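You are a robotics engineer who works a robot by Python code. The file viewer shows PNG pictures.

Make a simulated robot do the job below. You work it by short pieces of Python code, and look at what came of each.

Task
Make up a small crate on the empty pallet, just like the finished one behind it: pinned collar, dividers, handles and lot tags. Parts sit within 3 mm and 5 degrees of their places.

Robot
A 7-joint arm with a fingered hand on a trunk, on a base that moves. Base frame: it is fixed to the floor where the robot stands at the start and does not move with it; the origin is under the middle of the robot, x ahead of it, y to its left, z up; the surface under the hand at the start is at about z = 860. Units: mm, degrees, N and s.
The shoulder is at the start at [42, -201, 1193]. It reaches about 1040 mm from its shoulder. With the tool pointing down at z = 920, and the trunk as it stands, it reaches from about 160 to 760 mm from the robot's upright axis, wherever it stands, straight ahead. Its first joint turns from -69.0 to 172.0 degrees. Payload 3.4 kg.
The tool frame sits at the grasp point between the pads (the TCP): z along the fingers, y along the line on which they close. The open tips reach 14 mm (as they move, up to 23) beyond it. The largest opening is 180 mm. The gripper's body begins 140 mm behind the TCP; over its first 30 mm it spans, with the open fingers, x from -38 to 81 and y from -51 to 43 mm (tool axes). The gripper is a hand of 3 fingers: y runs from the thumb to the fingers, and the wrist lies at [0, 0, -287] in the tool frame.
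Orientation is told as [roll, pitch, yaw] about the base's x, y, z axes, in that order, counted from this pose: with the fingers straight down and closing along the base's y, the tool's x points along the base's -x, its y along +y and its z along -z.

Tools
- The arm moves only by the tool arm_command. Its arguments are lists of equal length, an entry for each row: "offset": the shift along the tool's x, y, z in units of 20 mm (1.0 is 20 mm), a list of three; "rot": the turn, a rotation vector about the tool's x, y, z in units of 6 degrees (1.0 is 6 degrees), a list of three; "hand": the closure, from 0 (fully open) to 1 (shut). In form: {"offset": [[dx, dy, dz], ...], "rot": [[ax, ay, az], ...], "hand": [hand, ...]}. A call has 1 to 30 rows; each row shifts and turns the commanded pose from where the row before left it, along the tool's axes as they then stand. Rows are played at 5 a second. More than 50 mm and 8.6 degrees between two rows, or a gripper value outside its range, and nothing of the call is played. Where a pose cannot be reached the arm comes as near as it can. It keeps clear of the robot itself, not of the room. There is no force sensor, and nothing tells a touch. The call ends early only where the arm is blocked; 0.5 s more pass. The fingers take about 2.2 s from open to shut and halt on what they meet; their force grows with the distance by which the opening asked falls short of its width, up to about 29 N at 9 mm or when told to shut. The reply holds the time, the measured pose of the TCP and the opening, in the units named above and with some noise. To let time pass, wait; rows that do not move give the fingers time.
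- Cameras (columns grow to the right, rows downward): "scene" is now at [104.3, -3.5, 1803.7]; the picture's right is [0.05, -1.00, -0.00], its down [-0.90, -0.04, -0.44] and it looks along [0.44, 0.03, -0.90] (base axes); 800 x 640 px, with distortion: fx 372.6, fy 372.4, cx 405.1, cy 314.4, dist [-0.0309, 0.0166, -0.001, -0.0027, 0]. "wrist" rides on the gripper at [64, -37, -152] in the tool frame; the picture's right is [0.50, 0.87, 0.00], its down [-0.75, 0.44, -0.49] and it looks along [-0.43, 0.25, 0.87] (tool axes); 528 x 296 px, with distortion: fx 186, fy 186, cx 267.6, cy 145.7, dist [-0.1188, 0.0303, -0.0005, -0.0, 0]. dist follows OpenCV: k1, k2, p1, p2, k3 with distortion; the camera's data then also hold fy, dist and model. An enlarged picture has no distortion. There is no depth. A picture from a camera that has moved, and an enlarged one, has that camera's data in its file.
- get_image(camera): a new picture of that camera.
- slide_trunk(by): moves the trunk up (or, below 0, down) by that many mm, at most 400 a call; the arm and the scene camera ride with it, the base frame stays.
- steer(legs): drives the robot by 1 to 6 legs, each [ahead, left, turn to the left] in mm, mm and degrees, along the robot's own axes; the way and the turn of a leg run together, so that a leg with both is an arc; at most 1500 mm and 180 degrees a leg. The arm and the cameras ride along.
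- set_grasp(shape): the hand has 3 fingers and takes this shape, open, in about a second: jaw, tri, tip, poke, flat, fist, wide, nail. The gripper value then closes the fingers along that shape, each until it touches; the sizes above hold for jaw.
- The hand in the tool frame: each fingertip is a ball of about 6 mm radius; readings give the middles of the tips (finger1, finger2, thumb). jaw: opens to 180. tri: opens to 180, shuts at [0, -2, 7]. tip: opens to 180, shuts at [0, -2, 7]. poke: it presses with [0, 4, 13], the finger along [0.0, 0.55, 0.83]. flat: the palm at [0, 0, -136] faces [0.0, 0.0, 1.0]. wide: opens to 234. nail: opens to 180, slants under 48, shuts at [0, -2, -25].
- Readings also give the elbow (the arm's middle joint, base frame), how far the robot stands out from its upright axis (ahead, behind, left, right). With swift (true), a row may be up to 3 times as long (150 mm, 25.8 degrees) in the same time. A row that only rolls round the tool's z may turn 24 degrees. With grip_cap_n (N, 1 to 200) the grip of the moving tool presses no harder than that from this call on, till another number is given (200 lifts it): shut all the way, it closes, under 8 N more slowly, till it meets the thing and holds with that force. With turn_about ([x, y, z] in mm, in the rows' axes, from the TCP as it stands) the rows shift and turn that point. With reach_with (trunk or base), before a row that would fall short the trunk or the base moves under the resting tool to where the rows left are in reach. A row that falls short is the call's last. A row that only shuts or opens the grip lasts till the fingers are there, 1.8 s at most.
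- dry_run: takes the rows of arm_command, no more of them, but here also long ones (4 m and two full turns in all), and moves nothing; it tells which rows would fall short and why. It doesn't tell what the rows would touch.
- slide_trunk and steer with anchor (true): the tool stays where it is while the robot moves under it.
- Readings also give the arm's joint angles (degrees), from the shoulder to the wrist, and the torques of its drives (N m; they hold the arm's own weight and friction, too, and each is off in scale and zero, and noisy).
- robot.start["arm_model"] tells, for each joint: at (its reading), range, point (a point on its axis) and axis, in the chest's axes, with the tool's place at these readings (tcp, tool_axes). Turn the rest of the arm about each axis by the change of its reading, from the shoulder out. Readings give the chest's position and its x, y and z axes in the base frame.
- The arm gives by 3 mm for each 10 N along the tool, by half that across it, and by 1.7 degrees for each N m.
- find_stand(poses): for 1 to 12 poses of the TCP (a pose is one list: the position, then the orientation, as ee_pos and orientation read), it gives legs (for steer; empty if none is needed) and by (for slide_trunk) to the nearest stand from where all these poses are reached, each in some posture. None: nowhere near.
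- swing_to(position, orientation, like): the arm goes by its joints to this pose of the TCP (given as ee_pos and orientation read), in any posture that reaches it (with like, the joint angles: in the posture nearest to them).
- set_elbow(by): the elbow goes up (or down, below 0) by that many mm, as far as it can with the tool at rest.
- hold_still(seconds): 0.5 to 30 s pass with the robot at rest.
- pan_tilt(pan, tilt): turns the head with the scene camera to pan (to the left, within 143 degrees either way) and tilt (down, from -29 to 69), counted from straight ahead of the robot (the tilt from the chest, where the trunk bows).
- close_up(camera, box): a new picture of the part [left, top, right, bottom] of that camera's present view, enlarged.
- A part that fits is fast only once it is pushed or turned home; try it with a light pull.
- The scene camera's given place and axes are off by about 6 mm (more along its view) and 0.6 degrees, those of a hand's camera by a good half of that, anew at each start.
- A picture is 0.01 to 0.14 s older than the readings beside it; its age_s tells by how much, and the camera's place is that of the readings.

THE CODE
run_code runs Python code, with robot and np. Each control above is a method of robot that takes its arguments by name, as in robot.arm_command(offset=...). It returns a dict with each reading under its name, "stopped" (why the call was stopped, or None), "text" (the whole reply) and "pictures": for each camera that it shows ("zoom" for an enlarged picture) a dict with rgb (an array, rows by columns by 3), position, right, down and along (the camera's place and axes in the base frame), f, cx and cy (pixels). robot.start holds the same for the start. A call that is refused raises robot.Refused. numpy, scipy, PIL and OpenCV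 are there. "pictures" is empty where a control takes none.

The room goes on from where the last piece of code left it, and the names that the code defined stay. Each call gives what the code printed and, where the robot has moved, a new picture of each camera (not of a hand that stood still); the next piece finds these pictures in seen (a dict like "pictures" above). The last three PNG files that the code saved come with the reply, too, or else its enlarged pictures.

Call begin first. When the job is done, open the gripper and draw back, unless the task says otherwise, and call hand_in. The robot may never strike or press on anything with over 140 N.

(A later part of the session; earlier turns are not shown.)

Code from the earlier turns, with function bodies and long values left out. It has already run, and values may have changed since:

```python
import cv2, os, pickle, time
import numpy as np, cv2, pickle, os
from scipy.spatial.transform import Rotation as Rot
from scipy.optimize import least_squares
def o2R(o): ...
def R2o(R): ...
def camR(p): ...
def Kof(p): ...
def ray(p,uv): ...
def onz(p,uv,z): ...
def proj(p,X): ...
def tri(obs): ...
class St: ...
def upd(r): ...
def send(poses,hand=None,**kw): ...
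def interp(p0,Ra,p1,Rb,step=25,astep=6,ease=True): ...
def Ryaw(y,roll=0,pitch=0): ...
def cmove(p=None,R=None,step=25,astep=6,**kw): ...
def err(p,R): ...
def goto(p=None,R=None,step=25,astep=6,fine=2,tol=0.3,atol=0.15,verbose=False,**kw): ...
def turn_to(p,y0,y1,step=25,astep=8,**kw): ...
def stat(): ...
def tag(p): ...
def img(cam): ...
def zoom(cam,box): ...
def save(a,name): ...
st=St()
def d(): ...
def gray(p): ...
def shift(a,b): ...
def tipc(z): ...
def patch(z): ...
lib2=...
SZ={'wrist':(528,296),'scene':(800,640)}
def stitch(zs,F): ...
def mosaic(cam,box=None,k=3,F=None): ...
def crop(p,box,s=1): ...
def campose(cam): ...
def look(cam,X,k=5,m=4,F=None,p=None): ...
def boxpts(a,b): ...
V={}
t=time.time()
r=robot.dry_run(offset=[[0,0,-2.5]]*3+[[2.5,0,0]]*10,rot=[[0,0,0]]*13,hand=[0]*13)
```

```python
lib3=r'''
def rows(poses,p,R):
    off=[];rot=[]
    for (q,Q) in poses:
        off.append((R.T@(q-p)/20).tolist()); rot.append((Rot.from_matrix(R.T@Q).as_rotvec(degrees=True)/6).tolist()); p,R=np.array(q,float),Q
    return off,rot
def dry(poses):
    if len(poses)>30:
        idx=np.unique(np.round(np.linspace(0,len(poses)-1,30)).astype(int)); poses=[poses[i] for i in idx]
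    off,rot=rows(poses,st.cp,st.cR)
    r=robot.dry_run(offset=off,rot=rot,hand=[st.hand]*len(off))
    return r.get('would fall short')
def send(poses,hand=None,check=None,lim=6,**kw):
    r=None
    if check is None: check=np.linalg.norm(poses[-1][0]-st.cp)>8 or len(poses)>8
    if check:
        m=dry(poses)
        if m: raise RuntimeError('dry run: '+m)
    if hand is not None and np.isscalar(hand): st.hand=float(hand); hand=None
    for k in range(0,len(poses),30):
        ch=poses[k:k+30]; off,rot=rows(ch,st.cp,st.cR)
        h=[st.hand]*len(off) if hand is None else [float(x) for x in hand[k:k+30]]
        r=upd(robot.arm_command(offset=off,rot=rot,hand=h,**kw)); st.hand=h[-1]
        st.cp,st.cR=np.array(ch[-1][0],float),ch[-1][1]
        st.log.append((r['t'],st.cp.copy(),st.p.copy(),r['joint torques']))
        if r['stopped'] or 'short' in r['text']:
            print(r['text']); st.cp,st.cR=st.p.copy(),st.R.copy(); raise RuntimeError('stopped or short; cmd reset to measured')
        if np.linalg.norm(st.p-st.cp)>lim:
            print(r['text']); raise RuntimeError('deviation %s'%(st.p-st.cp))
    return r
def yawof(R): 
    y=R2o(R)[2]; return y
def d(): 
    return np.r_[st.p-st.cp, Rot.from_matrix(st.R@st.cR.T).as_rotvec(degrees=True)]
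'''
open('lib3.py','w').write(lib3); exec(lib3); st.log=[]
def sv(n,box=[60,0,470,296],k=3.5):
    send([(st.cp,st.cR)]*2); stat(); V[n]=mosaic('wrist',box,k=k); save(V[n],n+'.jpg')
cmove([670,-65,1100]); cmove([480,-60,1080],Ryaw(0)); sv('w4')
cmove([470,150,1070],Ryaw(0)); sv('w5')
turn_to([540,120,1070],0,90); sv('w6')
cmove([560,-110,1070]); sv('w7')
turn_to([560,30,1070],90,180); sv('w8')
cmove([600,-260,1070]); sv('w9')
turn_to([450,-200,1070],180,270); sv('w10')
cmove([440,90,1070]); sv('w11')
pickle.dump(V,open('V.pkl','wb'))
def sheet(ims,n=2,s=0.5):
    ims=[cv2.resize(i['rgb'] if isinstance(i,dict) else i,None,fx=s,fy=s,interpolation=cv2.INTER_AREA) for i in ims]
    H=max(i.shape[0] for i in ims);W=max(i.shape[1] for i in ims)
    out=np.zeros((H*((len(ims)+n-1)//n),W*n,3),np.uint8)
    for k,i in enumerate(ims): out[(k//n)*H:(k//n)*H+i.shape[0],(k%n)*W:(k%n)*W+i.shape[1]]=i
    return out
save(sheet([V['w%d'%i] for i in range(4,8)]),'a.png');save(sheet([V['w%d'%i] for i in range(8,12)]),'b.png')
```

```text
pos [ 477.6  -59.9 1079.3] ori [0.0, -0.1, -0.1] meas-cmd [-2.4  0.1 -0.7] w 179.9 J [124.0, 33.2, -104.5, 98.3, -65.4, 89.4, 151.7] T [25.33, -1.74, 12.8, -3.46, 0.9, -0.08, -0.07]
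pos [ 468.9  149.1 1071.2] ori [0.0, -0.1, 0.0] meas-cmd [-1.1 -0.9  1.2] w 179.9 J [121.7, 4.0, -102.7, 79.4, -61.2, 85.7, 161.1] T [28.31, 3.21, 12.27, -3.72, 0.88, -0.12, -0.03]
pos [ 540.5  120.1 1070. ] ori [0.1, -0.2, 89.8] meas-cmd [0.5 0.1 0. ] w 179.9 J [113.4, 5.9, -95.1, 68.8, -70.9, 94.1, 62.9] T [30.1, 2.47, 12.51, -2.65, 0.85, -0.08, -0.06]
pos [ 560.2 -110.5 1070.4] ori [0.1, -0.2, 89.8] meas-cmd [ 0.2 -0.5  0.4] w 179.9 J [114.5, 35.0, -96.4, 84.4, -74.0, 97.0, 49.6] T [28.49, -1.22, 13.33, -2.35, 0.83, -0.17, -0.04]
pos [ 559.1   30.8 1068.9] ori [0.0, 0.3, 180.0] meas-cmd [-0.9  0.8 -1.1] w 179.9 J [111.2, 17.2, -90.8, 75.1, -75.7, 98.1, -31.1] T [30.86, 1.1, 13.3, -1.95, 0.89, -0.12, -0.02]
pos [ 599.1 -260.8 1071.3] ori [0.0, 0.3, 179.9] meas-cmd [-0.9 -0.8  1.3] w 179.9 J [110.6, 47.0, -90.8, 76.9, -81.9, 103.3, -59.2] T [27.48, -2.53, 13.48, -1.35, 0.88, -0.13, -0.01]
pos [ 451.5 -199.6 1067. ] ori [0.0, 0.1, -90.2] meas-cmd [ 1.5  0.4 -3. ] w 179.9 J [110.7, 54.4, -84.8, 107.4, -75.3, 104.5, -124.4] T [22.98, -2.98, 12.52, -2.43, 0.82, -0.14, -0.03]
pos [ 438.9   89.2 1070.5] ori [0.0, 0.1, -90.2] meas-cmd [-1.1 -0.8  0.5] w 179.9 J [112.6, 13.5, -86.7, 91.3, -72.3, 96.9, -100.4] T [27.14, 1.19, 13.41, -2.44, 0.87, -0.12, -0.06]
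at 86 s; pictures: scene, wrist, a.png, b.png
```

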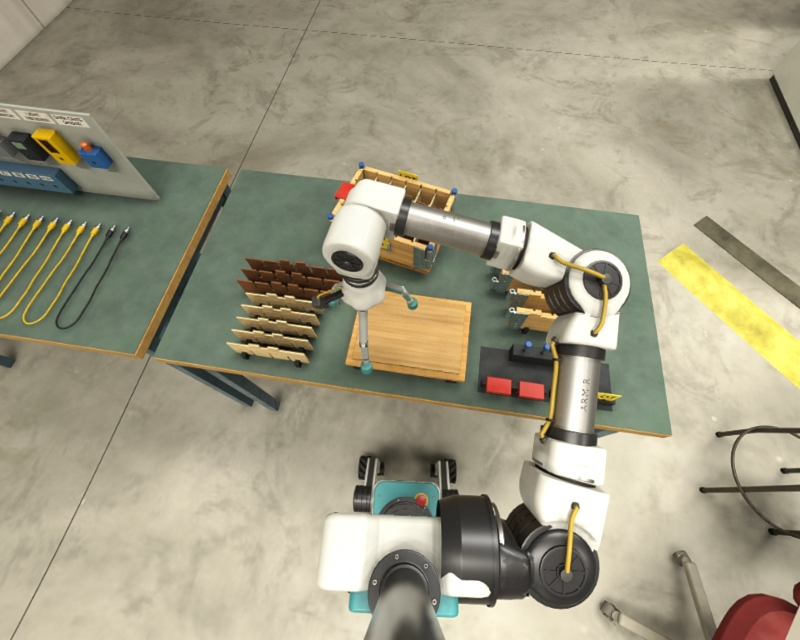

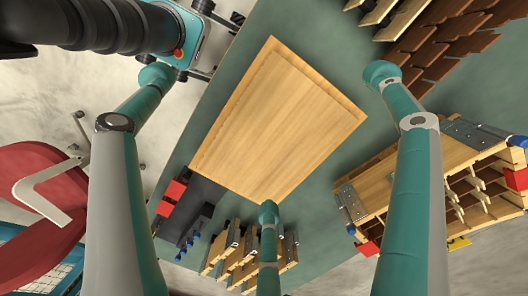

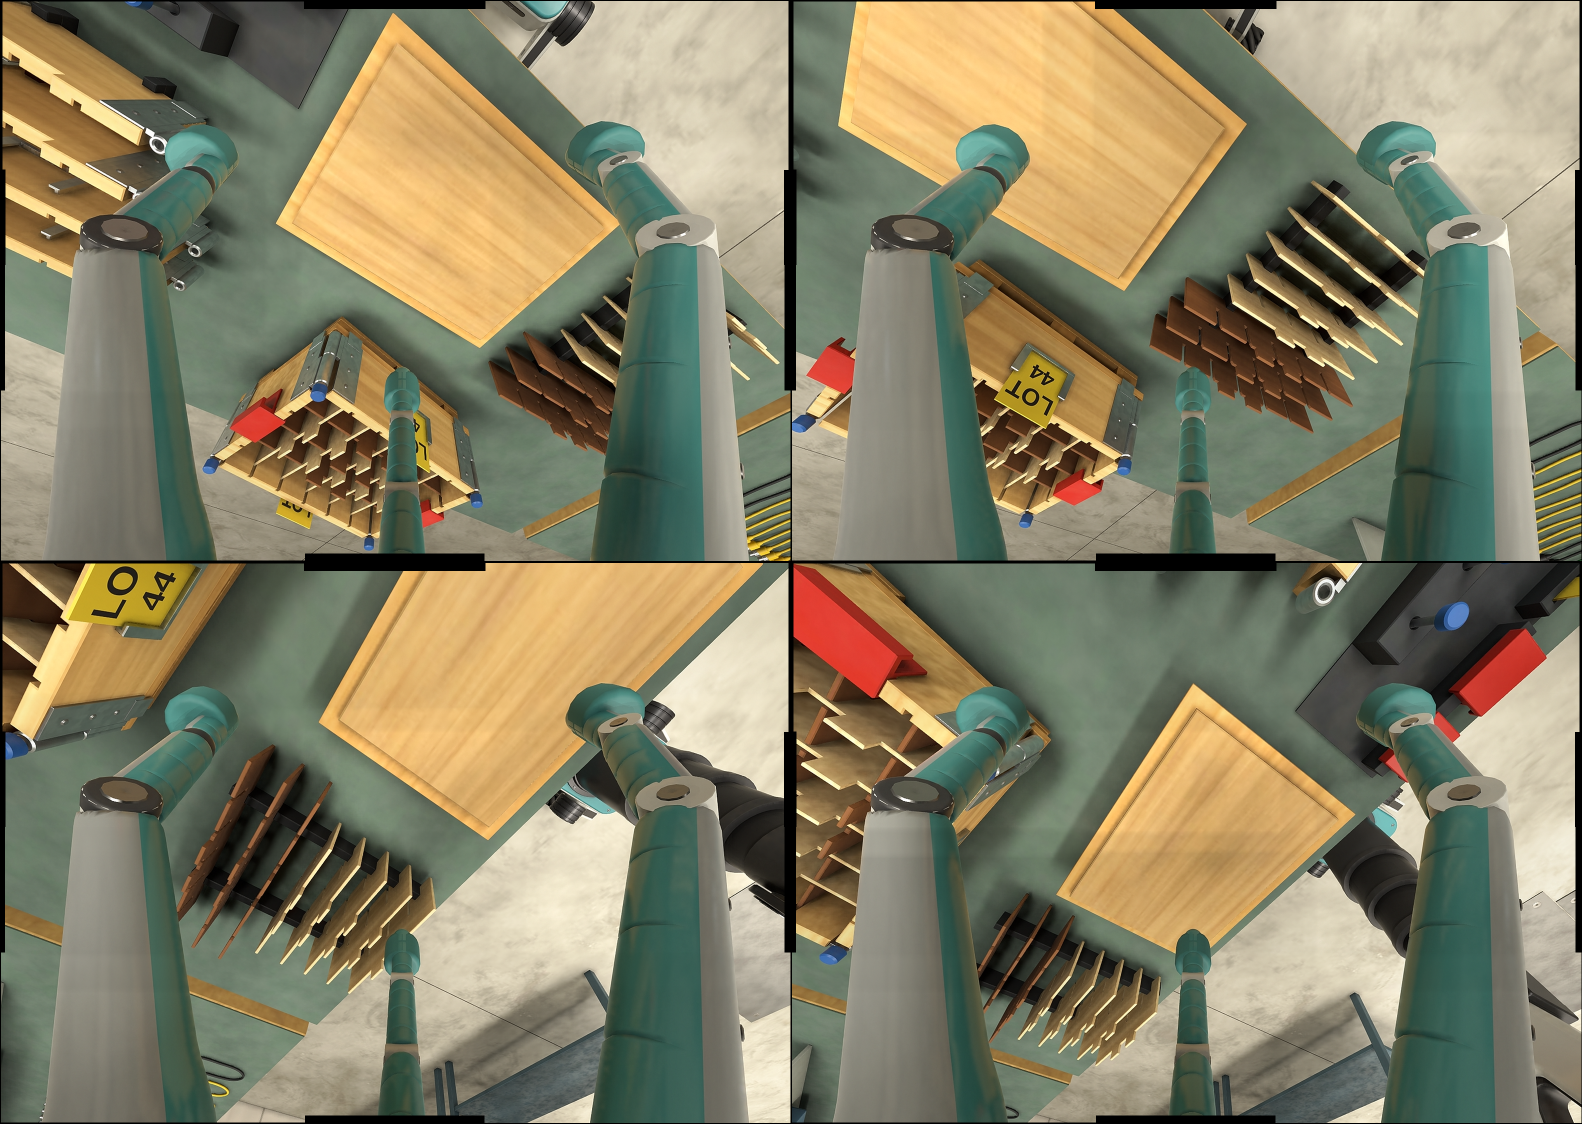

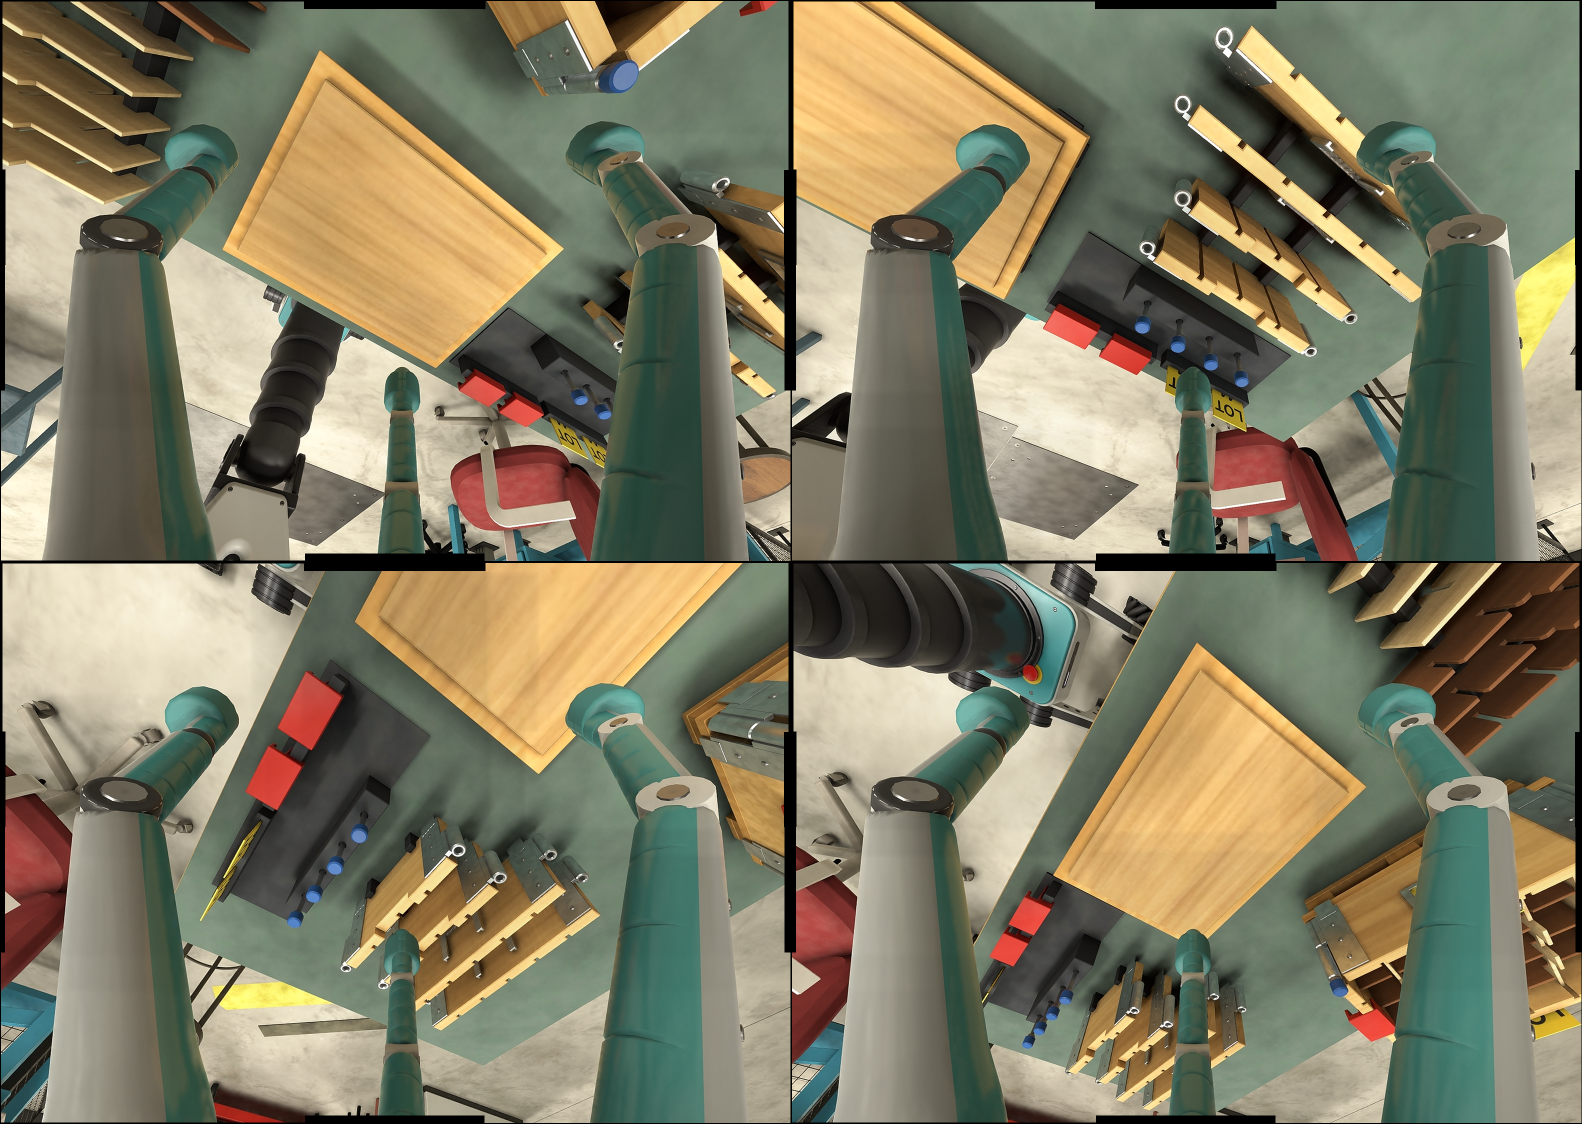

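```python
print(os.cpu_count())
def sh(k,uv):
    i=(k-4)%4; return ('w%d'%k,((uv[0]-791*(i%2))*2+.5,(uv[1]-562*(i//2))*2+.5))
PT={
'pNL':[('s1',(697,1160)),('w1',(568,951)),sh(4,(617,222)),sh(5,(1246,124)),sh(6,(488,839)),sh(8,(223,248)),sh(11,(1197,643))],
'pNR':[('s1',(1327,1251)),('w1',(757,748)),sh(4,(393,14)),sh(7,(1355,814)),sh(8,(437,367)),sh(9,(1003,299)),sh(10,(355,622)),sh(11,(1054,877))],
'pFR':[('s1',(1365,838)),('w1',(447,592)),('w2',(1002,722)),('w3',(706,52)),sh(4,(276,223)),sh(5,(839,124)),sh(7,(1193,684)),sh(8,(563,248)),sh(9,(1087,139)),sh(10,(538,773))],
'pFL':[('s1',(790,763)),('w3',(1215,492)),sh(4,(477,347)),sh(5,(1124,290)),sh(6,(319,722)),sh(7,(1057,894)),sh(8,(320,51)),sh(11,(1365,787))],
'dFR':[('s1',(1336,852)),('w1',(455,630)),('w2',(1044,729)),('w3',(759,39))],
'dNR':[('s1',(1300,1212)),('w1',(726,768))],
'dFL':[('s1',(809,784)),('w3',(1229,459))],
'pin1':[('s1',(1669,1055)),('w1',(745,575)),('w2',(997,451))],
'pin2':[('s1',(1772,1069)),('w1',(802,503)),('w2',(899,372))],
'pin3':[('s1',(1874,1083)),('w1',(868,422)),('w2',(785,283))],
'pin4':[('s1',(1976,1098)),('w1',(944,327)),('w2',(653,182))],
'kn1L':[('s1',(1579,874)),('w1',(536,556)),('w2',(936,670)),sh(9,(1147,248)),sh(10,(458,850))],
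'kn1R':[('s1',(2029,934)),('w1',(805,102)),('w2',(455,376)),sh(9,(1311,352)),sh(10,(345,968))],
'kn2L':[('s1',(1583,774)),('w1',(417,490)),('w2',(855,746)),sh(9,(1183,199)),sh(10,(499,877))],
'kn2R':[('s1',(2022,830)),('w2',(397,498)),sh(9,(1351,318))],
'kn3L':[('s1',(1488,713)),('w3',(465,135)),sh(9,(1183,104)),sh(10,(550,855))],
'kn4L':[('s1',(1494,624)),sh(9,(1224,38)),sh(10,(581,878))],
'b1Rin':[('s1',(2006,912)),('w1',(765,120)),('w2',(474,417))],
'b1Lin':[('s1',(1607,859)),('w1',(526,539)),('w2',(908,677))],
'b4Lin':[('s1',(1536,565)),('w1',(89,386)),('w3',(302,280)),sh(9,(1251,26))],
'b3Lin':[('s1',(1531,655)),('w3',(349,123)),sh(9,(1199,105))],
'matFL':[('s1',(1416,1069)),('w1',(655,595)),('w2',(1069,516)),sh(10,(430,736))],
'matFR':[('s1',(2108,1165)),('w1',(1034,75)),('w2',(455,42))],
'mpNR':[('s1',(1145,540)),('w2',(1102,1068)),('w3',(842,547))],
'mpFR':[('s1',(1276,239)),('w3',(489,810))],
'mpFL':[('s1',(781,100)),('w3',(880,1046))],
'mpNL':[('s1',(617,377)),('w3',(1201,916))],
'h1FL':[('s1',(1450,1229)),('w1',(781,689))],
'h2FR':[('s1',(1753,1273)),('w1',(927,528)),('w2',(1012,143))],
'h2NR':[('s1',(1752,1350)),('w1',(976,565)),('w2',(1095,33))],
'h2NL':[('s1',(1618,1331)),('w1',(909,632)),('w2',(1208,155))],
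}
names=list(PT); views=list(V)
X0=np.array([tri([(V[v],uv) for v,uv in PT[n]])[0] for n in names])
def adj(p,x):
    q=dict(p); R=camR(p); q['position']=p['position']+R@x[:3]; R=R@Rot.from_rotvec(x[3:6],degrees=True).as_matrix()
    q['right'],q['down'],q['along']=R.T; return q
def unpack(x):
    he=x[:6]; cs={}
    for i,v in enumerate(views):
        cs[v]=adj(V[v],x[6+6*i:12+6*i]+(he if v[0]=='w' else 0))
    return he,cs,x[6+6*len(views):].reshape(-1,3)
def res(x):
    he,cs,X=unpack(x); r=[he/np.array([3,3,3,.4,.4,.4])]
    for i,v in enumerate(views): r.append(x[6+6*i:12+6*i]/(np.array([.6,.6,.6,.06,.06,.06]) if v[0]=='w' else np.array([6,6,8,.6,.6,.6])))
    for j,n in enumerate(names):
        for v,uv in PT[n]: r.append((proj(cs[v],X[j])[0]-uv)/1.5)
    return np.concatenate(r)
s=least_squares(res,np.r_[np.zeros(6+6*len(views)),X0.ravel()],loss='soft_l1')
he,cs,X=unpack(s.x); print(he); print(s.x[6:6+6*len(views)].reshape(-1,6))
PX=dict(zip(names,X))
for n in names: print(n,PX[n],np.array([np.linalg.norm(proj(cs[v],PX[n])[0]-uv) for v,uv in PT[n]]).round(1))
```

```text
2
[ 0.11  2.32  1.83  0.07 -0.51  0.1 ]
[[ 0.74 -0.62  0.16  0.02  0.01  0.1 ]
 [-0.31 -3.32 -1.74  0.08  0.13  0.45]
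 [-0.36  0.08 -1.4   0.01 -0.01 -0.06]
 [ 1.02 -0.29  0.19  0.02  0.01  0.01]
 [-0.02  0.28 -0.55 -0.01  0.02 -0.01]
 [-0.34  0.08  0.07 -0.01 -0.01 -0.03]
 [ 0.04 -0.28  0.08  0.01 -0.    0.01]
 [-0.64  0.21  0.11 -0.02 -0.05  0.  ]
 [-0.39  0.77  0.14 -0.03 -0.02 -0.02]
 [-0.27 -0.6   0.98  0.04 -0.02  0.  ]
 [ 0.37  0.49 -0.33 -0.03  0.03 -0.  ]
 [ 0.36 -0.03  0.07  0.    0.02  0.03]]
pNL [401.45 165.81 907.72] [1.5 2.3 3.3 0.8 1.2 1.9 1.1]
pNR [ 369.38 -131.65  909.89] [1.4 6.  2.4 1.3 2.  1.4 0.7 3. ]
pFR [ 586.38 -155.79  908.61] [1.1 0.7 0.9 0.9 1.  2.  0.4 0.3 1.6 1.3]
pFL [619.05 141.31 909.49] [0.8 2.1 3.3 0.9 1.2 1.  0.7 0.5]
dFR [ 574.35 -139.49  916.23] [0.5 2.7 0.1 0.9]
dNR [ 384.79 -117.86  918.18] [0.8 1.5]
dFL [602.95 128.82 916.6 ] [0.7 0.6]
pin1 [ 452.54 -282.72  959.15] [0.4 1.3 1.1]
pin2 [ 447.13 -328.33  959.58] [0.3 0.9 0.6]
pin3 [ 442.   -373.83  959.54] [0.6 0.7 0.9]
pin4 [ 437.08 -419.69  958.83] [1.8 0.7 1.6]
kn1L [ 540.55 -247.14  965.23] [0.6 0.4 0.4 0.2 0.2]
kn1R [ 517.94 -453.53  965.76] [1.5 0.8 1.5 2.  1.1]
kn2L [ 595.07 -253.3   965.26] [1.  0.3 1.  1.1 1.2]
kn2R [ 572.77 -460.45  964.71] [0.9 0.5 0.7]
kn3L [ 654.24 -219.69  923.65] [1.4 1.3 1.  0.4]
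kn4L [ 709.13 -225.74  922.75] [2.1 0.2 1.4]
b1Rin [ 526.66 -443.01  969.08] [0.3 0.2 0.3]
b1Lin [ 545.65 -258.9   972.02] [0.3 1.2 1.6]
b4Lin [ 715.18 -237.34  969.7 ] [0.9 0.2 0.2 0.2]
b3Lin [ 660.62 -231.04  970.52] [1.5 0.6 0.9]
matFL [ 478.11 -184.    866.96] [0.5 1.3 0.6 1.1]
matFR [ 440.71 -521.24  866.83] [0.5 0.4 0.7]
mpNR [ 693.42  -37.41 1010.85] [1.  0.5 0.3]
mpFR [ 892.78 -104.29 1008.48] [0.7 0.5]
mpFL [ 982.47  168.24 1011.36] [0.2 0.2]
mpNL [ 785.16  234.08 1010.78] [0.4 0.4]
h1FL [ 382.54 -188.59  908.13] [0.7 1.2]
h2FR [ 368.24 -326.46  905.69] [3.2 1.5 3.9]
h2NR [ 331.84 -321.91  906.85] [2.3 0.6 2.1]
h2NL [ 337.59 -263.35  905.84] [0.7 1.7 0.4]
at 86 s; pictures: none, as the robot has not moved
```

```python
save(sheet([crop(V['w2'],[840,820,1200,1120],2.2),crop(V['w1'],[90,0,450,300],2.2),crop(V['s1'],[1520,740,1880,1040],2.2),crop(V['w4'],[440,600,800,900],2.2)],2,1),'a.png')
```

```text
at 86 s; pictures: a.png
```

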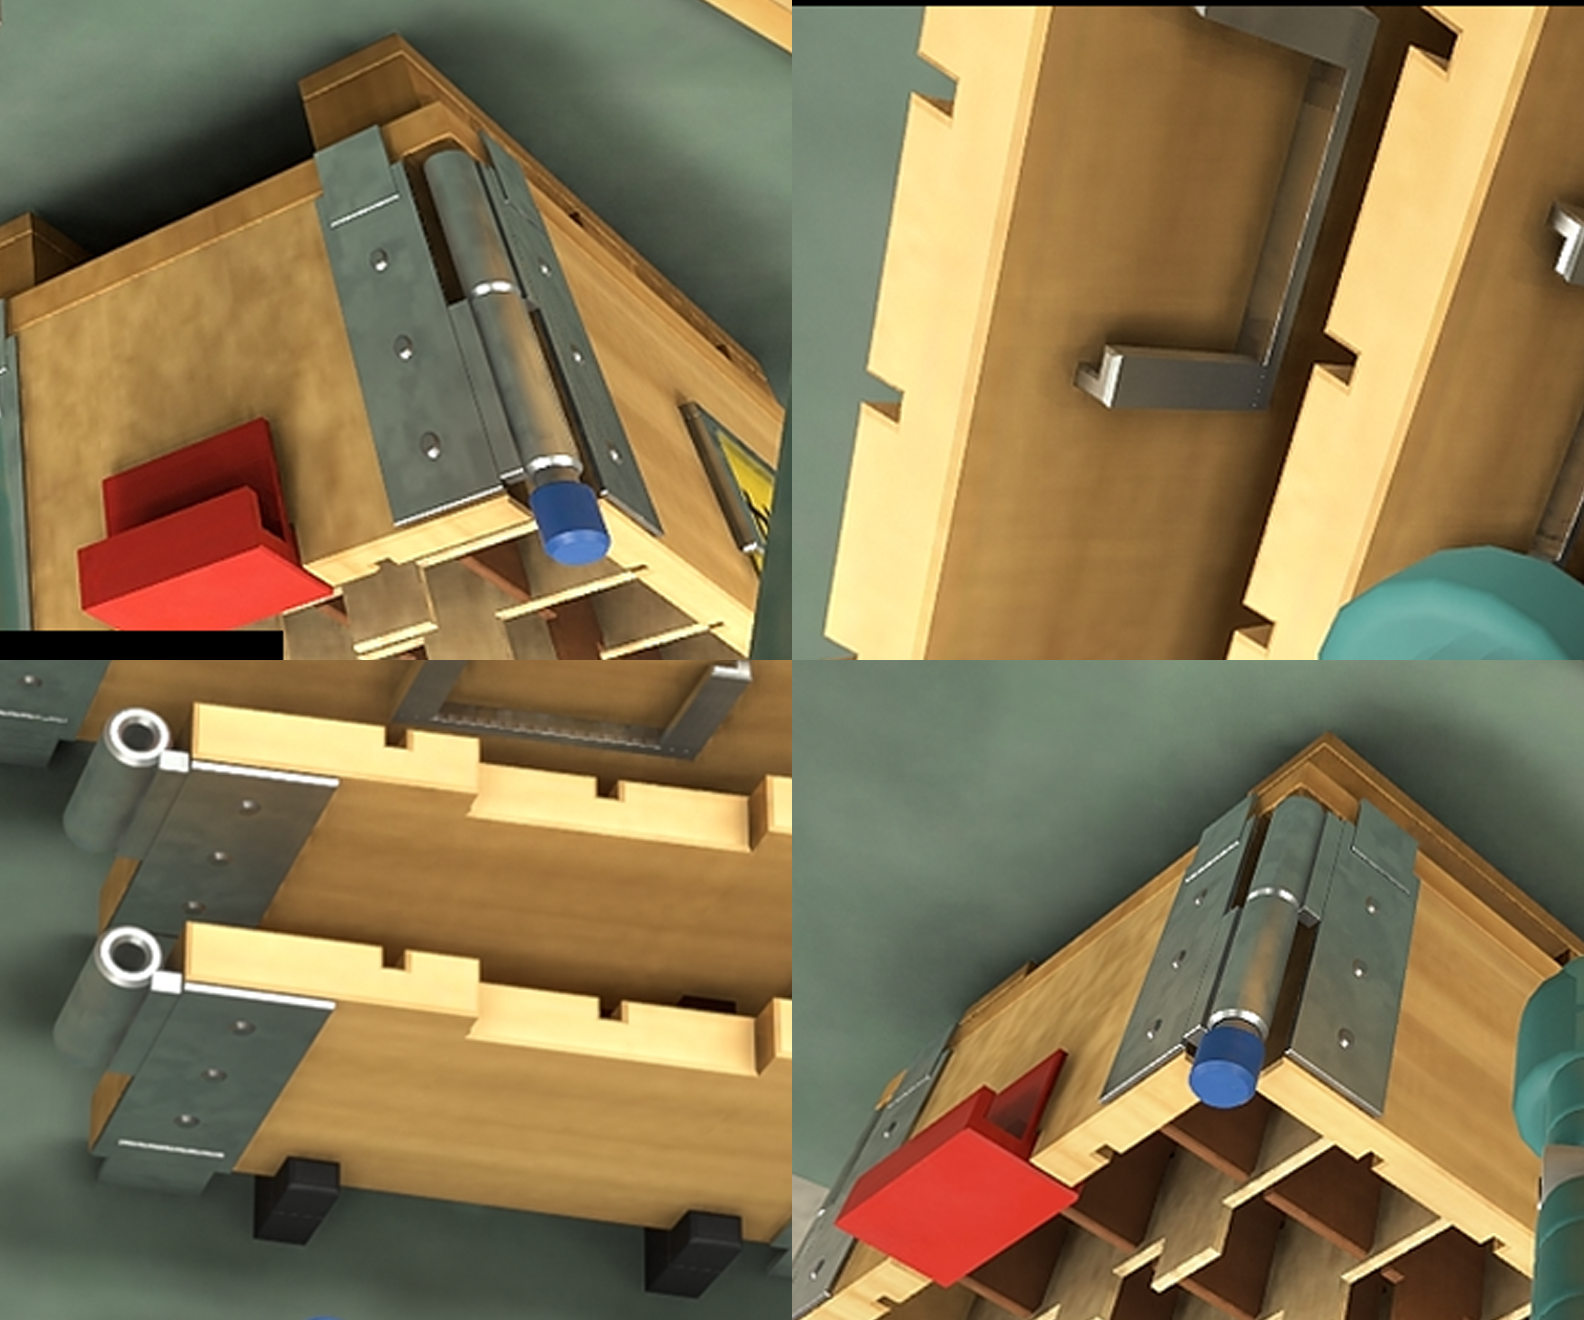

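```python
lib4=r'''
class G:
    def __init__(s): s.E=[];s.r=[];s.B=[];s.n=[]
    def seg(s,a,b,r=0,n=''): s.E.append((a,b)); s.r.append(r); s.n.append(n)
    def poly(s,P,close=True,n=''):
        for i in range(len(P)-(0 if close else 1)): s.seg(P[i],P[(i+1)%len(P)],n=n)
    def occ(s,a,b): s.B.append((np.minimum(a,b),np.maximum(a,b)))
    def box(s,a,b,top=True,vert=True,bot=True,n=''):
        a,b=np.minimum(a,b),np.maximum(a,b); s.occ(a,b)
        c=[(a[0],a[1]),(b[0],a[1]),(b[0],b[1]),(a[0],b[1])]
        if top: s.poly([(x,y,b[2]) for x,y in c],n=n)
        if bot: s.poly([(x,y,a[2]) for x,y in c],n=n)
        if vert:
            for x,y in c: s.seg((x,y,a[2]),(x,y,b[2]),n=n)
    def circ(s,x,y,z,r,n='',N=16):
        r=r*(1+(np.pi/N)**2/3)
        s.poly([(x+r*np.cos(t),y+r*np.sin(t),z) for t in np.arange(N)*2*np.pi/N],n=n)
    def cyl(s,x,y,z0,z1,r,n=''):
        s.seg((x,y,z0),(x,y,z1),r,n); s.seg((x,y,z0),(x,y,z1),-r,n)
        s.occ(np.array((x-r*.68,y-r*.68,z0)),np.array((x+r*.68,y+r*.68,z1)))
    def done(s):
        s.E=np.array(s.E,float); s.r=np.array(s.r,float); s.B=np.array(s.B,float).reshape(-1,2,3); return s
def g_pallet(D):
    g=G(); a,b=D['PD']/2,D['PW']/2
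    g.box((-a,-b,-D['pt']),(a,b,0),n='p')
    a,b=D['DD']/2,D['DW']/2
    g.box((-a,-b,0),(a,b,D['dh']),n='d')
    return g.done()
def g_board(D,long):
    g=G(); L=(D['LL'] if long else D['LS'])/2; T=D['T']/2; H=D['H']; gw=D['gw']/2; gd=D['gd']
    gs=np.arange(-2,3)*D['gpl'] if long else np.arange(-1,2)*D['gps']
    nw=D['nw']/2; nd=D['nd']
    def inner(x0,x1,z):
        P=[(x0,-T,z)]
        for c in gs:
            if x0<c<x1: P+=[(c-gw,-T,z),(c-gw,-T+gd,z),(c+gw,-T+gd,z),(c+gw,-T,z)]
        return P+[(x1,-T,z),(x1,T,z),(x0,T,z)]
    if long:
        g.poly(inner(-L,L,0),n='top'); g.occ(np.array((-L,-T+gd,-H)),np.array((L,T,0)))
    else:
        g.poly(inner(-L,-nw,0),n='top'); g.poly(inner(nw,L,0),n='top'); g.poly(inner(-nw,nw,-nd),n='notch')
        for sx in(-1,1):
            g.occ(np.array((sx*L,-T+gd,-H)),np.array((sx*nw,T,0)))
            for sy in(-1,1): g.seg((sx*nw,sy*T,0),(sx*nw,sy*T,-nd),n='notch')
        g.occ(np.array((-nw,-T+gd,-H)),np.array((nw,T,-nd)))
    xs=np.r_[-L,np.c_[gs-gw,gs+gw].ravel(),L].reshape(-1,2)
    for x0,x1 in xs: g.occ(np.array((x0,-T,-H)),np.array((x1,T,0 if long or min(abs(x0),abs(x1))>nw else -nd)))
    for c in gs:
        for s in(-1,1): g.seg((c+s*gw,-T,-nd-1),(c+s*gw,-T,-H),n='groove')
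    g.seg((-L,-T,-H),(L,-T,-H),n='bot'); g.seg((-L+D['pw'],T,-H),(L-D['pw'],T,-H),n='bot')
    for s in(-1,1):
        g.seg((s*L,-T,0),(s*L,-T,-H),n='end'); g.seg((s*L,-T,-H),(s*L,T,-H),n='bot')
        y=T+D['plt']
        g.poly([(s*(L-D['pw']),y,-H+D['pz']),(s*(L-D['pw']),y,-D['pz']),(s*(L-D['pe']),y,-D['pz'])],False,n='plate')
        g.occ(np.array((s*(L-D['pw']),T,-H)),np.array((s*L,y,-D['pz'])))
        y=T+D['tbt']
        g.poly([(s*(L-D['tb0']),y,-H-1),(s*(L-D['tb0']),y,-H-D['tbl']),(s*(L-D['tb1']),y,-H-D['tbl']),(s*(L-D['tb1']),y,-H-1)],False,n='tab')
        kx=s*(D['kl'] if long else D['ks'])/2; ky=D['ky']
        z1,z0=(-D['kzl1'],-D['kzl0']) if long else (-D['kzs1'],-D['kzs0'])
        g.circ(kx,ky,z1,D['kro'],n='kn'); g.circ(kx,ky,z1,D['kri'],n='kni'); g.cyl(kx,ky,z0,z1-1,D['kro'],n='knc')
    if long:
        y=T+D['hy']; a=D['hw']/2; b=a-D['hb']; z1=-D['hz1']; z0=-D['hz0']; zi=z0+D['hbb']
        g.poly([(-a,y,z1),(-a,y,z0),(a,y,z0),(a,y,z1),(b,y,z1),(b,y,zi),(-b,y,zi),(-b,y,z1)],n='holder')
        for s in(-1,1):
            g.seg((s*a,T,z1),(s*a,y,z1),n='holder'); g.seg((s*a,T,z1),(s*a,T,z0),n='holder'); g.occ(np.array((s*a,T,z0)),np.array((s*b,y,z1)))
    return g.done()
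def g_pin(D):
    g=G(); r=D['phr']; c=D['phc']
    g.circ(0,0,0,r-c,n='ptop'); g.cyl(0,0,-D['phh'],-c,r,n='phead'); g.circ(0,0,-D['phh'],r,n='pbot'); g.cyl(0,0,-D['pl'],-D['phh'],D['psr'],n='shaft')
    return g.done()
def pose(x):
    """x,y,z,yaw,tx,ty (deg; tilts about own axes)"""
    x=np.r_[x,np.zeros(6-len(x))]
    M=np.eye(4); M[:3,3]=x[:3]; M[:3,:3]=Rot.from_euler('ZXY',x[3:6],degrees=True).as_matrix(); return M
def unpose(M): return np.r_[M[:3,3],Rot.from_matrix(M[:3,:3]).as_euler('ZXY',degrees=True)]
def ap(M,X): return np.asarray(X,float)@M[:3,:3].T+M[:3,3]
inv=np.linalg.inv
def hidden(C,X,objs):
    h=np.zeros(len(X),bool)
    for g,M in objs:
        if not len(g.B): continue
        Mi=inv(M); c=ap(Mi,C); x=ap(Mi,X); dd=c-x; dd[np.abs(dd)<1e-9]=1e-9
        lo=g.B[:,0]+.25;hi=g.B[:,1]-.25
        t0=(lo.min(0)-x)/dd;t1=(hi.max(0)-x)/dd
        k=np.where((np.minimum(t0,t1).max(1)<np.maximum(t0,t1).min(1))&(np.maximum(t0,t1).min(1)>0)&~h)[0]
        if not len(k): continue
        t0=(lo[None]-x[k,None])/dd[k,None];t1=(hi[None]-x[k,None])/dd[k,None]
        tn=np.minimum(t0,t1).max(2);tf=np.maximum(t0,t1).min(2)
        h[k]|=((tn<tf)&(tf>0)&(tn<1)).any(1)
    return h
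def samples(p,g,M,objs,px=6,skip=(),only=None):
    C=p['position']; E=ap(M,g.E.reshape(-1,3)).reshape(-1,2,3); H,W=p['rgb'].shape[:2]
    ok=(((E-C)@p['along'])>20).all(1)&np.array([n not in skip and (only is None or n in only) for n in g.n])
    uv=proj(p,E.reshape(-1,3)).reshape(-1,2,2); ln=np.linalg.norm(uv[:,1]-uv[:,0],axis=1)
    n=np.where(ok&(ln>2.0),np.clip((ln/px).astype(int),1,150),0)
    idx=np.repeat(np.arange(len(E)),n)
    if not len(idx): return idx,np.zeros((0,2)),np.zeros((0,2))
    t=np.concatenate([(np.arange(k)+.5)/k for k in n if k])
    e=E[idx,1]-E[idx,0]; X=E[idx,0]+e*t[:,None]
    nn=np.cross(e,X-C); nn/=np.linalg.norm(nn,axis=1,keepdims=True); X=X+nn*g.r[idx,None]
    q=proj(p,X); tg=(uv[idx,1]-uv[idx,0])/ln[idx,None]
    k=(q[:,0]>6)&(q[:,0]<W-7)&(q[:,1]>6)&(q[:,1]<H-7)
    idx,X,q,tg=idx[k],X[k],q[k],tg[k]
    k=~hidden(C,X,objs) if len(X) else np.zeros(0,bool)
    if 'mask' in p: k&=p['mask'][q[:,1].astype(int),q[:,0].astype(int)]
    return idx[k],q[k],tg[k]
def measure(p,q,tg,rng=4,thr=5):
    if not len(q): return q,np.zeros(0,bool)
    if 'fl' not in p: p['fl']=cv2.GaussianBlur(p['rgb'],(0,0),0.7)
    nr=np.c_[-tg[:,1],tg[:,0]]; s=np.arange(-rng-1.5,rng+1.51,.5); prof=0
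    for a in(-1.5,0,1.5):
        P=(q[:,None]+nr[:,None]*s[None,:,None]+tg[:,None]*a).astype(np.float32)
        prof=prof+np.concatenate([cv2.remap(p['fl'],P[i:i+30000,:,0],P[i:i+30000,:,1],cv2.INTER_LINEAR) for i in range(0,len(P),30000)]).astype(np.float32)/3
    gm=np.linalg.norm(prof[:,2:]-prof[:,:-2],axis=2); s=s[1:-1]
    c=gm[:,1:-1]; mx=(c>=gm[:,:-2])&(c>gm[:,2:])&(c>thr)
    sc=np.sqrt(c)*mx*np.exp(-.5*(s[1:-1]/(rng*.6))**2)
    j=sc.argmax(1)+1; i=np.arange(len(q)); ok=sc.max(1)>0
    w=np.clip(j[:,None]+np.arange(-2,3),0,len(s)-1); gg=gm[i[:,None],w]; gg=np.clip(gg-gg.max(1,keepdims=True)*.6,0,None)+1e-9
    off=(gg*s[w]).sum(1)/gg.sum(1)
    return q+nr*off[:,None],ok
def nrm(p,uv):
    dd=np.c_[(uv[:,0]-p['cx'])/p['f'],(uv[:,1]-p['cy'])/p['f'],np.ones(len(uv))]; return dd
def eres(C,R,f,A,B,r,dc):
    dw=dc@R.T; e=B-A; n=np.cross(e,dw); n/=np.linalg.norm(n,axis=1,keepdims=True)
    m=np.cross(n,e); t=((A-C)*m).sum(1)/(dw*m).sum(1)
    return (((A-C)*n).sum(1)+r)*f/np.clip(t,30,None)
def overlay(p,objs,draw=None,box=None,s=1,col=(255,0,255),px=5):
    q=crop(p,box,s) if box is not None else (crop(p,[0,0,p['rgb'].shape[1],p['rgb'].shape[0]],s)); q.pop('mask',None); q.pop('fl',None)
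    im=q['rgb'].copy()
    for g,M in (objs if draw is None else draw):
        idx,uv,tg=samples(q,g,M,objs,px=px)
        for u in uv: cv2.circle(im,(int(round(u[0]*16)),int(round(u[1]*16))),10,col,-1,cv2.LINE_AA,4)
    return im
'''
open('lib4.py','w').write(lib4); exec(lib4)
D=dict(PD=218.7,PW=299,DD=191,DW=270.5,dh=7.5,pt=8,LL=266,LS=186,T=14,H=90,gw=4.5,gd=4,gpl=45.5,gps=47,nw=62,nd=6,pw=32,pz=2,plt=1.5,pe=0,tbt=2.5,tb0=5,tb1=29,tbl=10,
 kl=288,ks=208,ky=2,kzl1=47,kzl0=86,kzs1=5,kzs0=45,kro=6.5,kri=4,hy=6,hw=62,hb=7,hz1=22,hz0=55,hbb=7,phr=8,phc=1.2,phh=14,pl=30,psr=2.5)
A=-6.25
def rz(a): return Rot.from_euler('z',a,degrees=True).as_matrix()
O={}
O['pal']=np.r_[np.mean([PX[k] for k in['pNL','pNR','pFR','pFL']],0),A,0,0]
c1=(PX['kn1L']+PX['kn1R'])/2+rz(A)@[2,0,5]
for i in range(4): O['b%d'%(i+1)]=np.r_[c1+rz(A)@[55*i,0,0],A+90,0,0]
for i in range(4): O['pin%d'%(i+1)]=np.r_[PX['pin%d'%(i+1)],0,0,0]
mc=np.mean([PX[k] for k in['mpNL','mpNR','mpFR','mpFL']],0); e=PX['mpNL']-PX['mpNR']+PX['mpFL']-PX['mpFR']
O['mod']=np.r_[mc[:2],905,np.degrees(np.arctan2(e[1],e[0]))-90,0,0]
D.update(mz=90,mpz=106)
def collar(D,P):
    a=D['ks']/2-D['ky']; b=D['kl']/2-D['ky']; z=D['H']
    return dict(N=P@pose([-a,0,z,90]),F=P@pose([a,0,z,-90]),L=P@pose([0,b,z,0]),R=P@pose([0,-b,z,180]))
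def world(D,O):
    gl,gs,gp,gq=g_board(D,1),g_board(D,0),g_pallet(D),g_pin(D)
    W={'pal':(gp,pose(O['pal']))}
    for i in range(4): W['b%d'%(i+1)]=(gs if i<2 else gl,pose(O['b%d'%(i+1)])); W['pin%d'%(i+1)]=(gq,pose(O['pin%d'%(i+1)]))
    P=pose(O['mod']); W['mod']=(gp,P)
    for k,M in collar(D,P).items(): W['m'+k]=(gl if k in 'NF' else gs,M)
    for sx in(-1,1):
        for sy in(-1,1): W['mp%d%d'%(sx,sy)]=(gq,P@pose([sx*D['ks']/2,sy*D['kl']/2,D['mpz']]))
    return W
W=world(D,O)
save(sheet([overlay(cs['s1'],list(W.values()),box=[1440,520,2200,1200],s=1.05),overlay(cs['s1'],list(W.values()),box=[570,50,1330,730],s=1.05),
  overlay(cs['w2'],list(W.values()),box=[300,280,1060,960],s=1.05),overlay(cs['w1'],list(W.values()),box=[80,0,840,680],s=1.05)],2,1),'a.png')
```

```text
at 86 s; pictures: a.png
```

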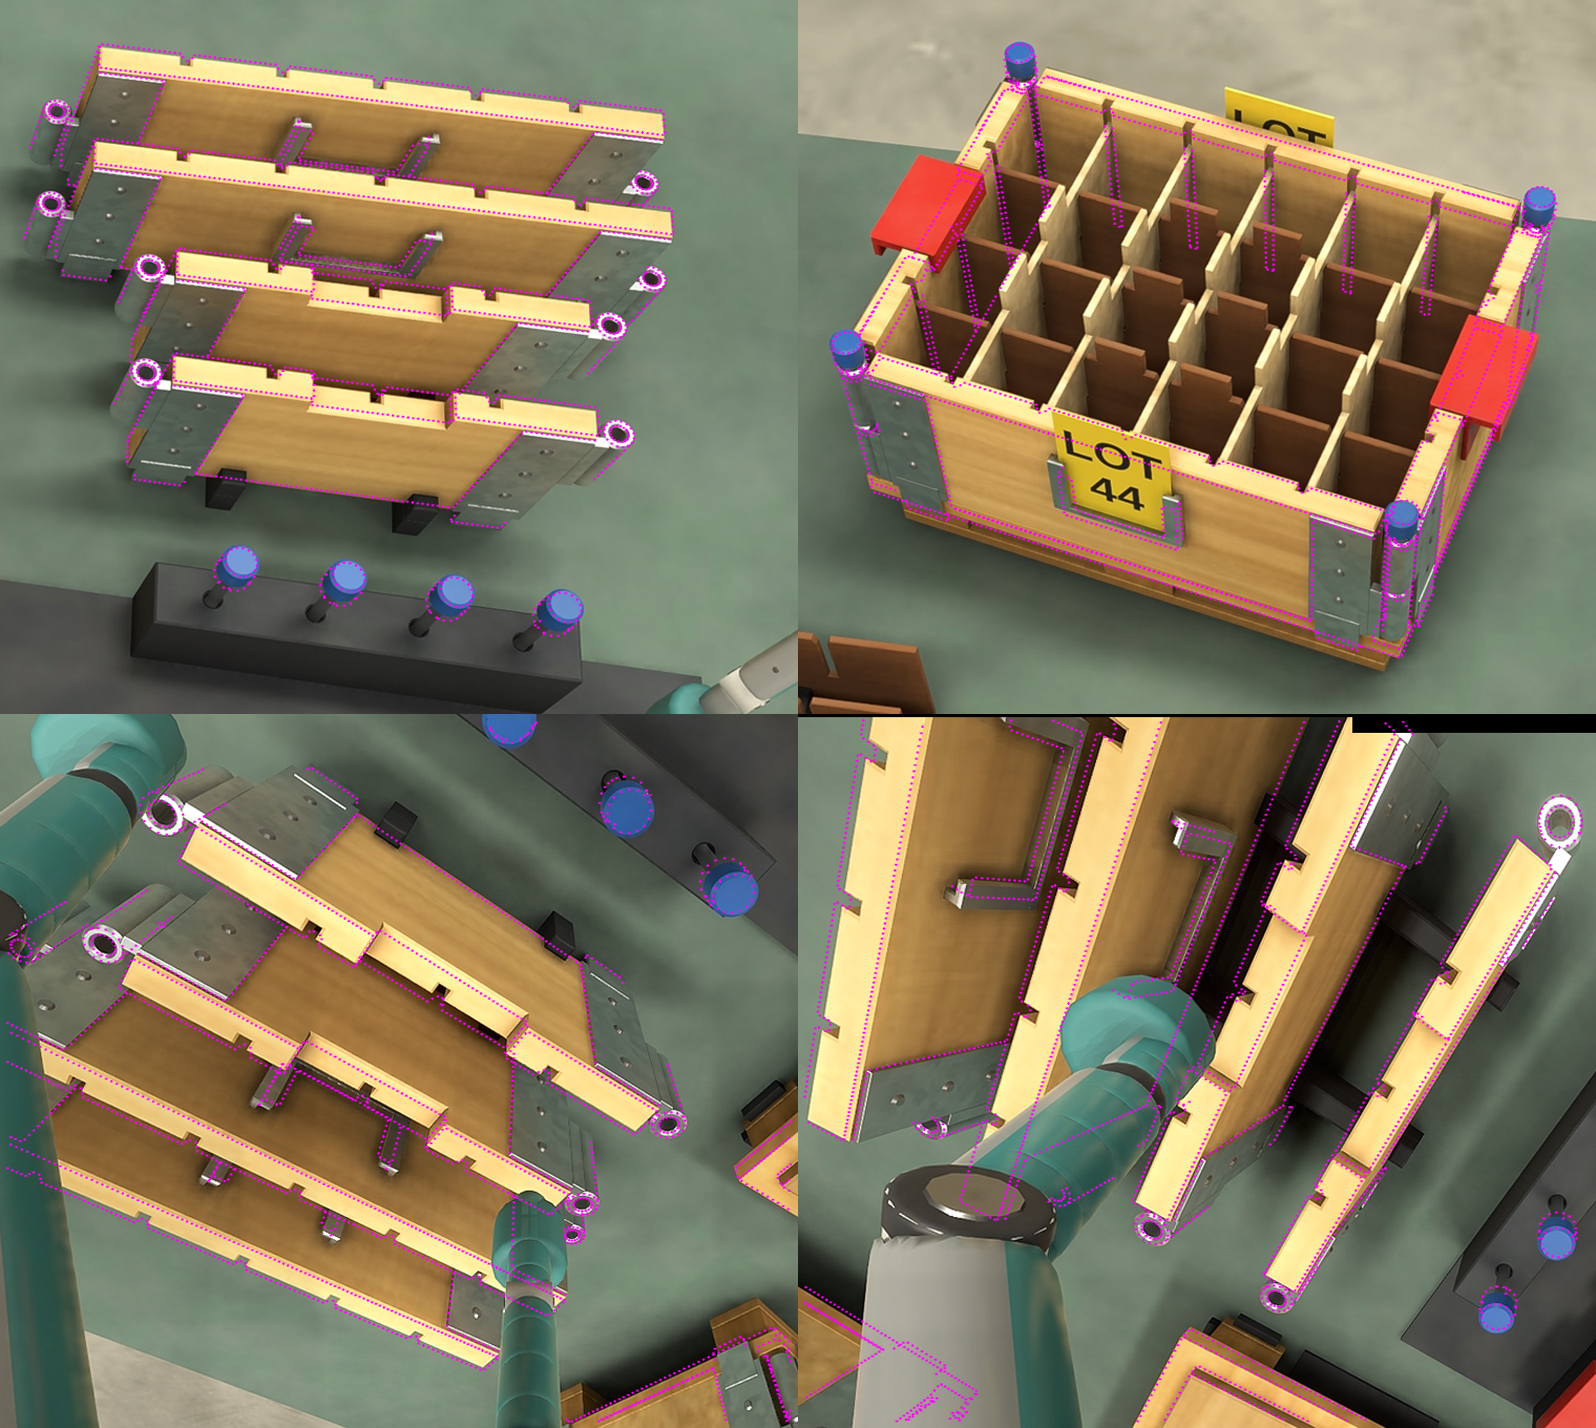

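```python
def rx(a): return Rot.from_euler('x',a,degrees=True).as_matrix()
def ry(a): return Rot.from_euler('y',a,degrees=True).as_matrix()
cmove([440,0,1080],Ryaw(240))
cmove([400,-70,1025],rx(-40)@Ryaw(240)); sv('w12')
cmove([440,0,1080],Ryaw(240)); turn_to([480,20,1080],240,60)
cmove([500,90,1040],rx(35)@Ryaw(60)); sv('w13')
cmove([500,0,1090],Ryaw(60)); cmove([540,-60,1090],Ryaw(10))
cmove([590,-90,1050],ry(-40)@Ryaw(10)); sv('w14')
cmove([540,-60,1110],Ryaw(10))
save(V['w12'],'a.png');save(V['w13'],'b.png');save(V['w14'],'c.png')
```

```text
pos [ 400.   -70.3 1023.5] ori [22.8, -33.7, -126.9] meas-cmd [ 0.  -0.3 -1.5] w 179.9 J [127.8, 5.4, -117.6, 100.3, -65.3, 103.8, -70.1] T [25.71, 3.31, 10.43, -3.57, 0.73, 0.38, -0.06]
pos [ 501.5   90.3 1039.6] ori [19.3, -29.8, 54.6] meas-cmd [ 1.5  0.3 -0.4] w 179.9 J [123.3, 33.2, -119.9, 102.2, -44.4, 45.0, 76.7] T [26.91, -1.41, 13.04, -2.82, 0.95, -0.36, -0.02]
pos [ 589.6  -89.6 1050.9] ori [-8.2, -39.4, 13.0] meas-cmd [-0.4  0.4  0.9] w 179.9 J [137.7, 34.7, -122.2, 117.3, -102.6, 62.0, 164.9] T [22.7, -2.29, 10.79, -3.81, 0.09, -0.15, -0.07]
at 113 s; pictures: scene, wrist, a.png, b.png, c.png
```

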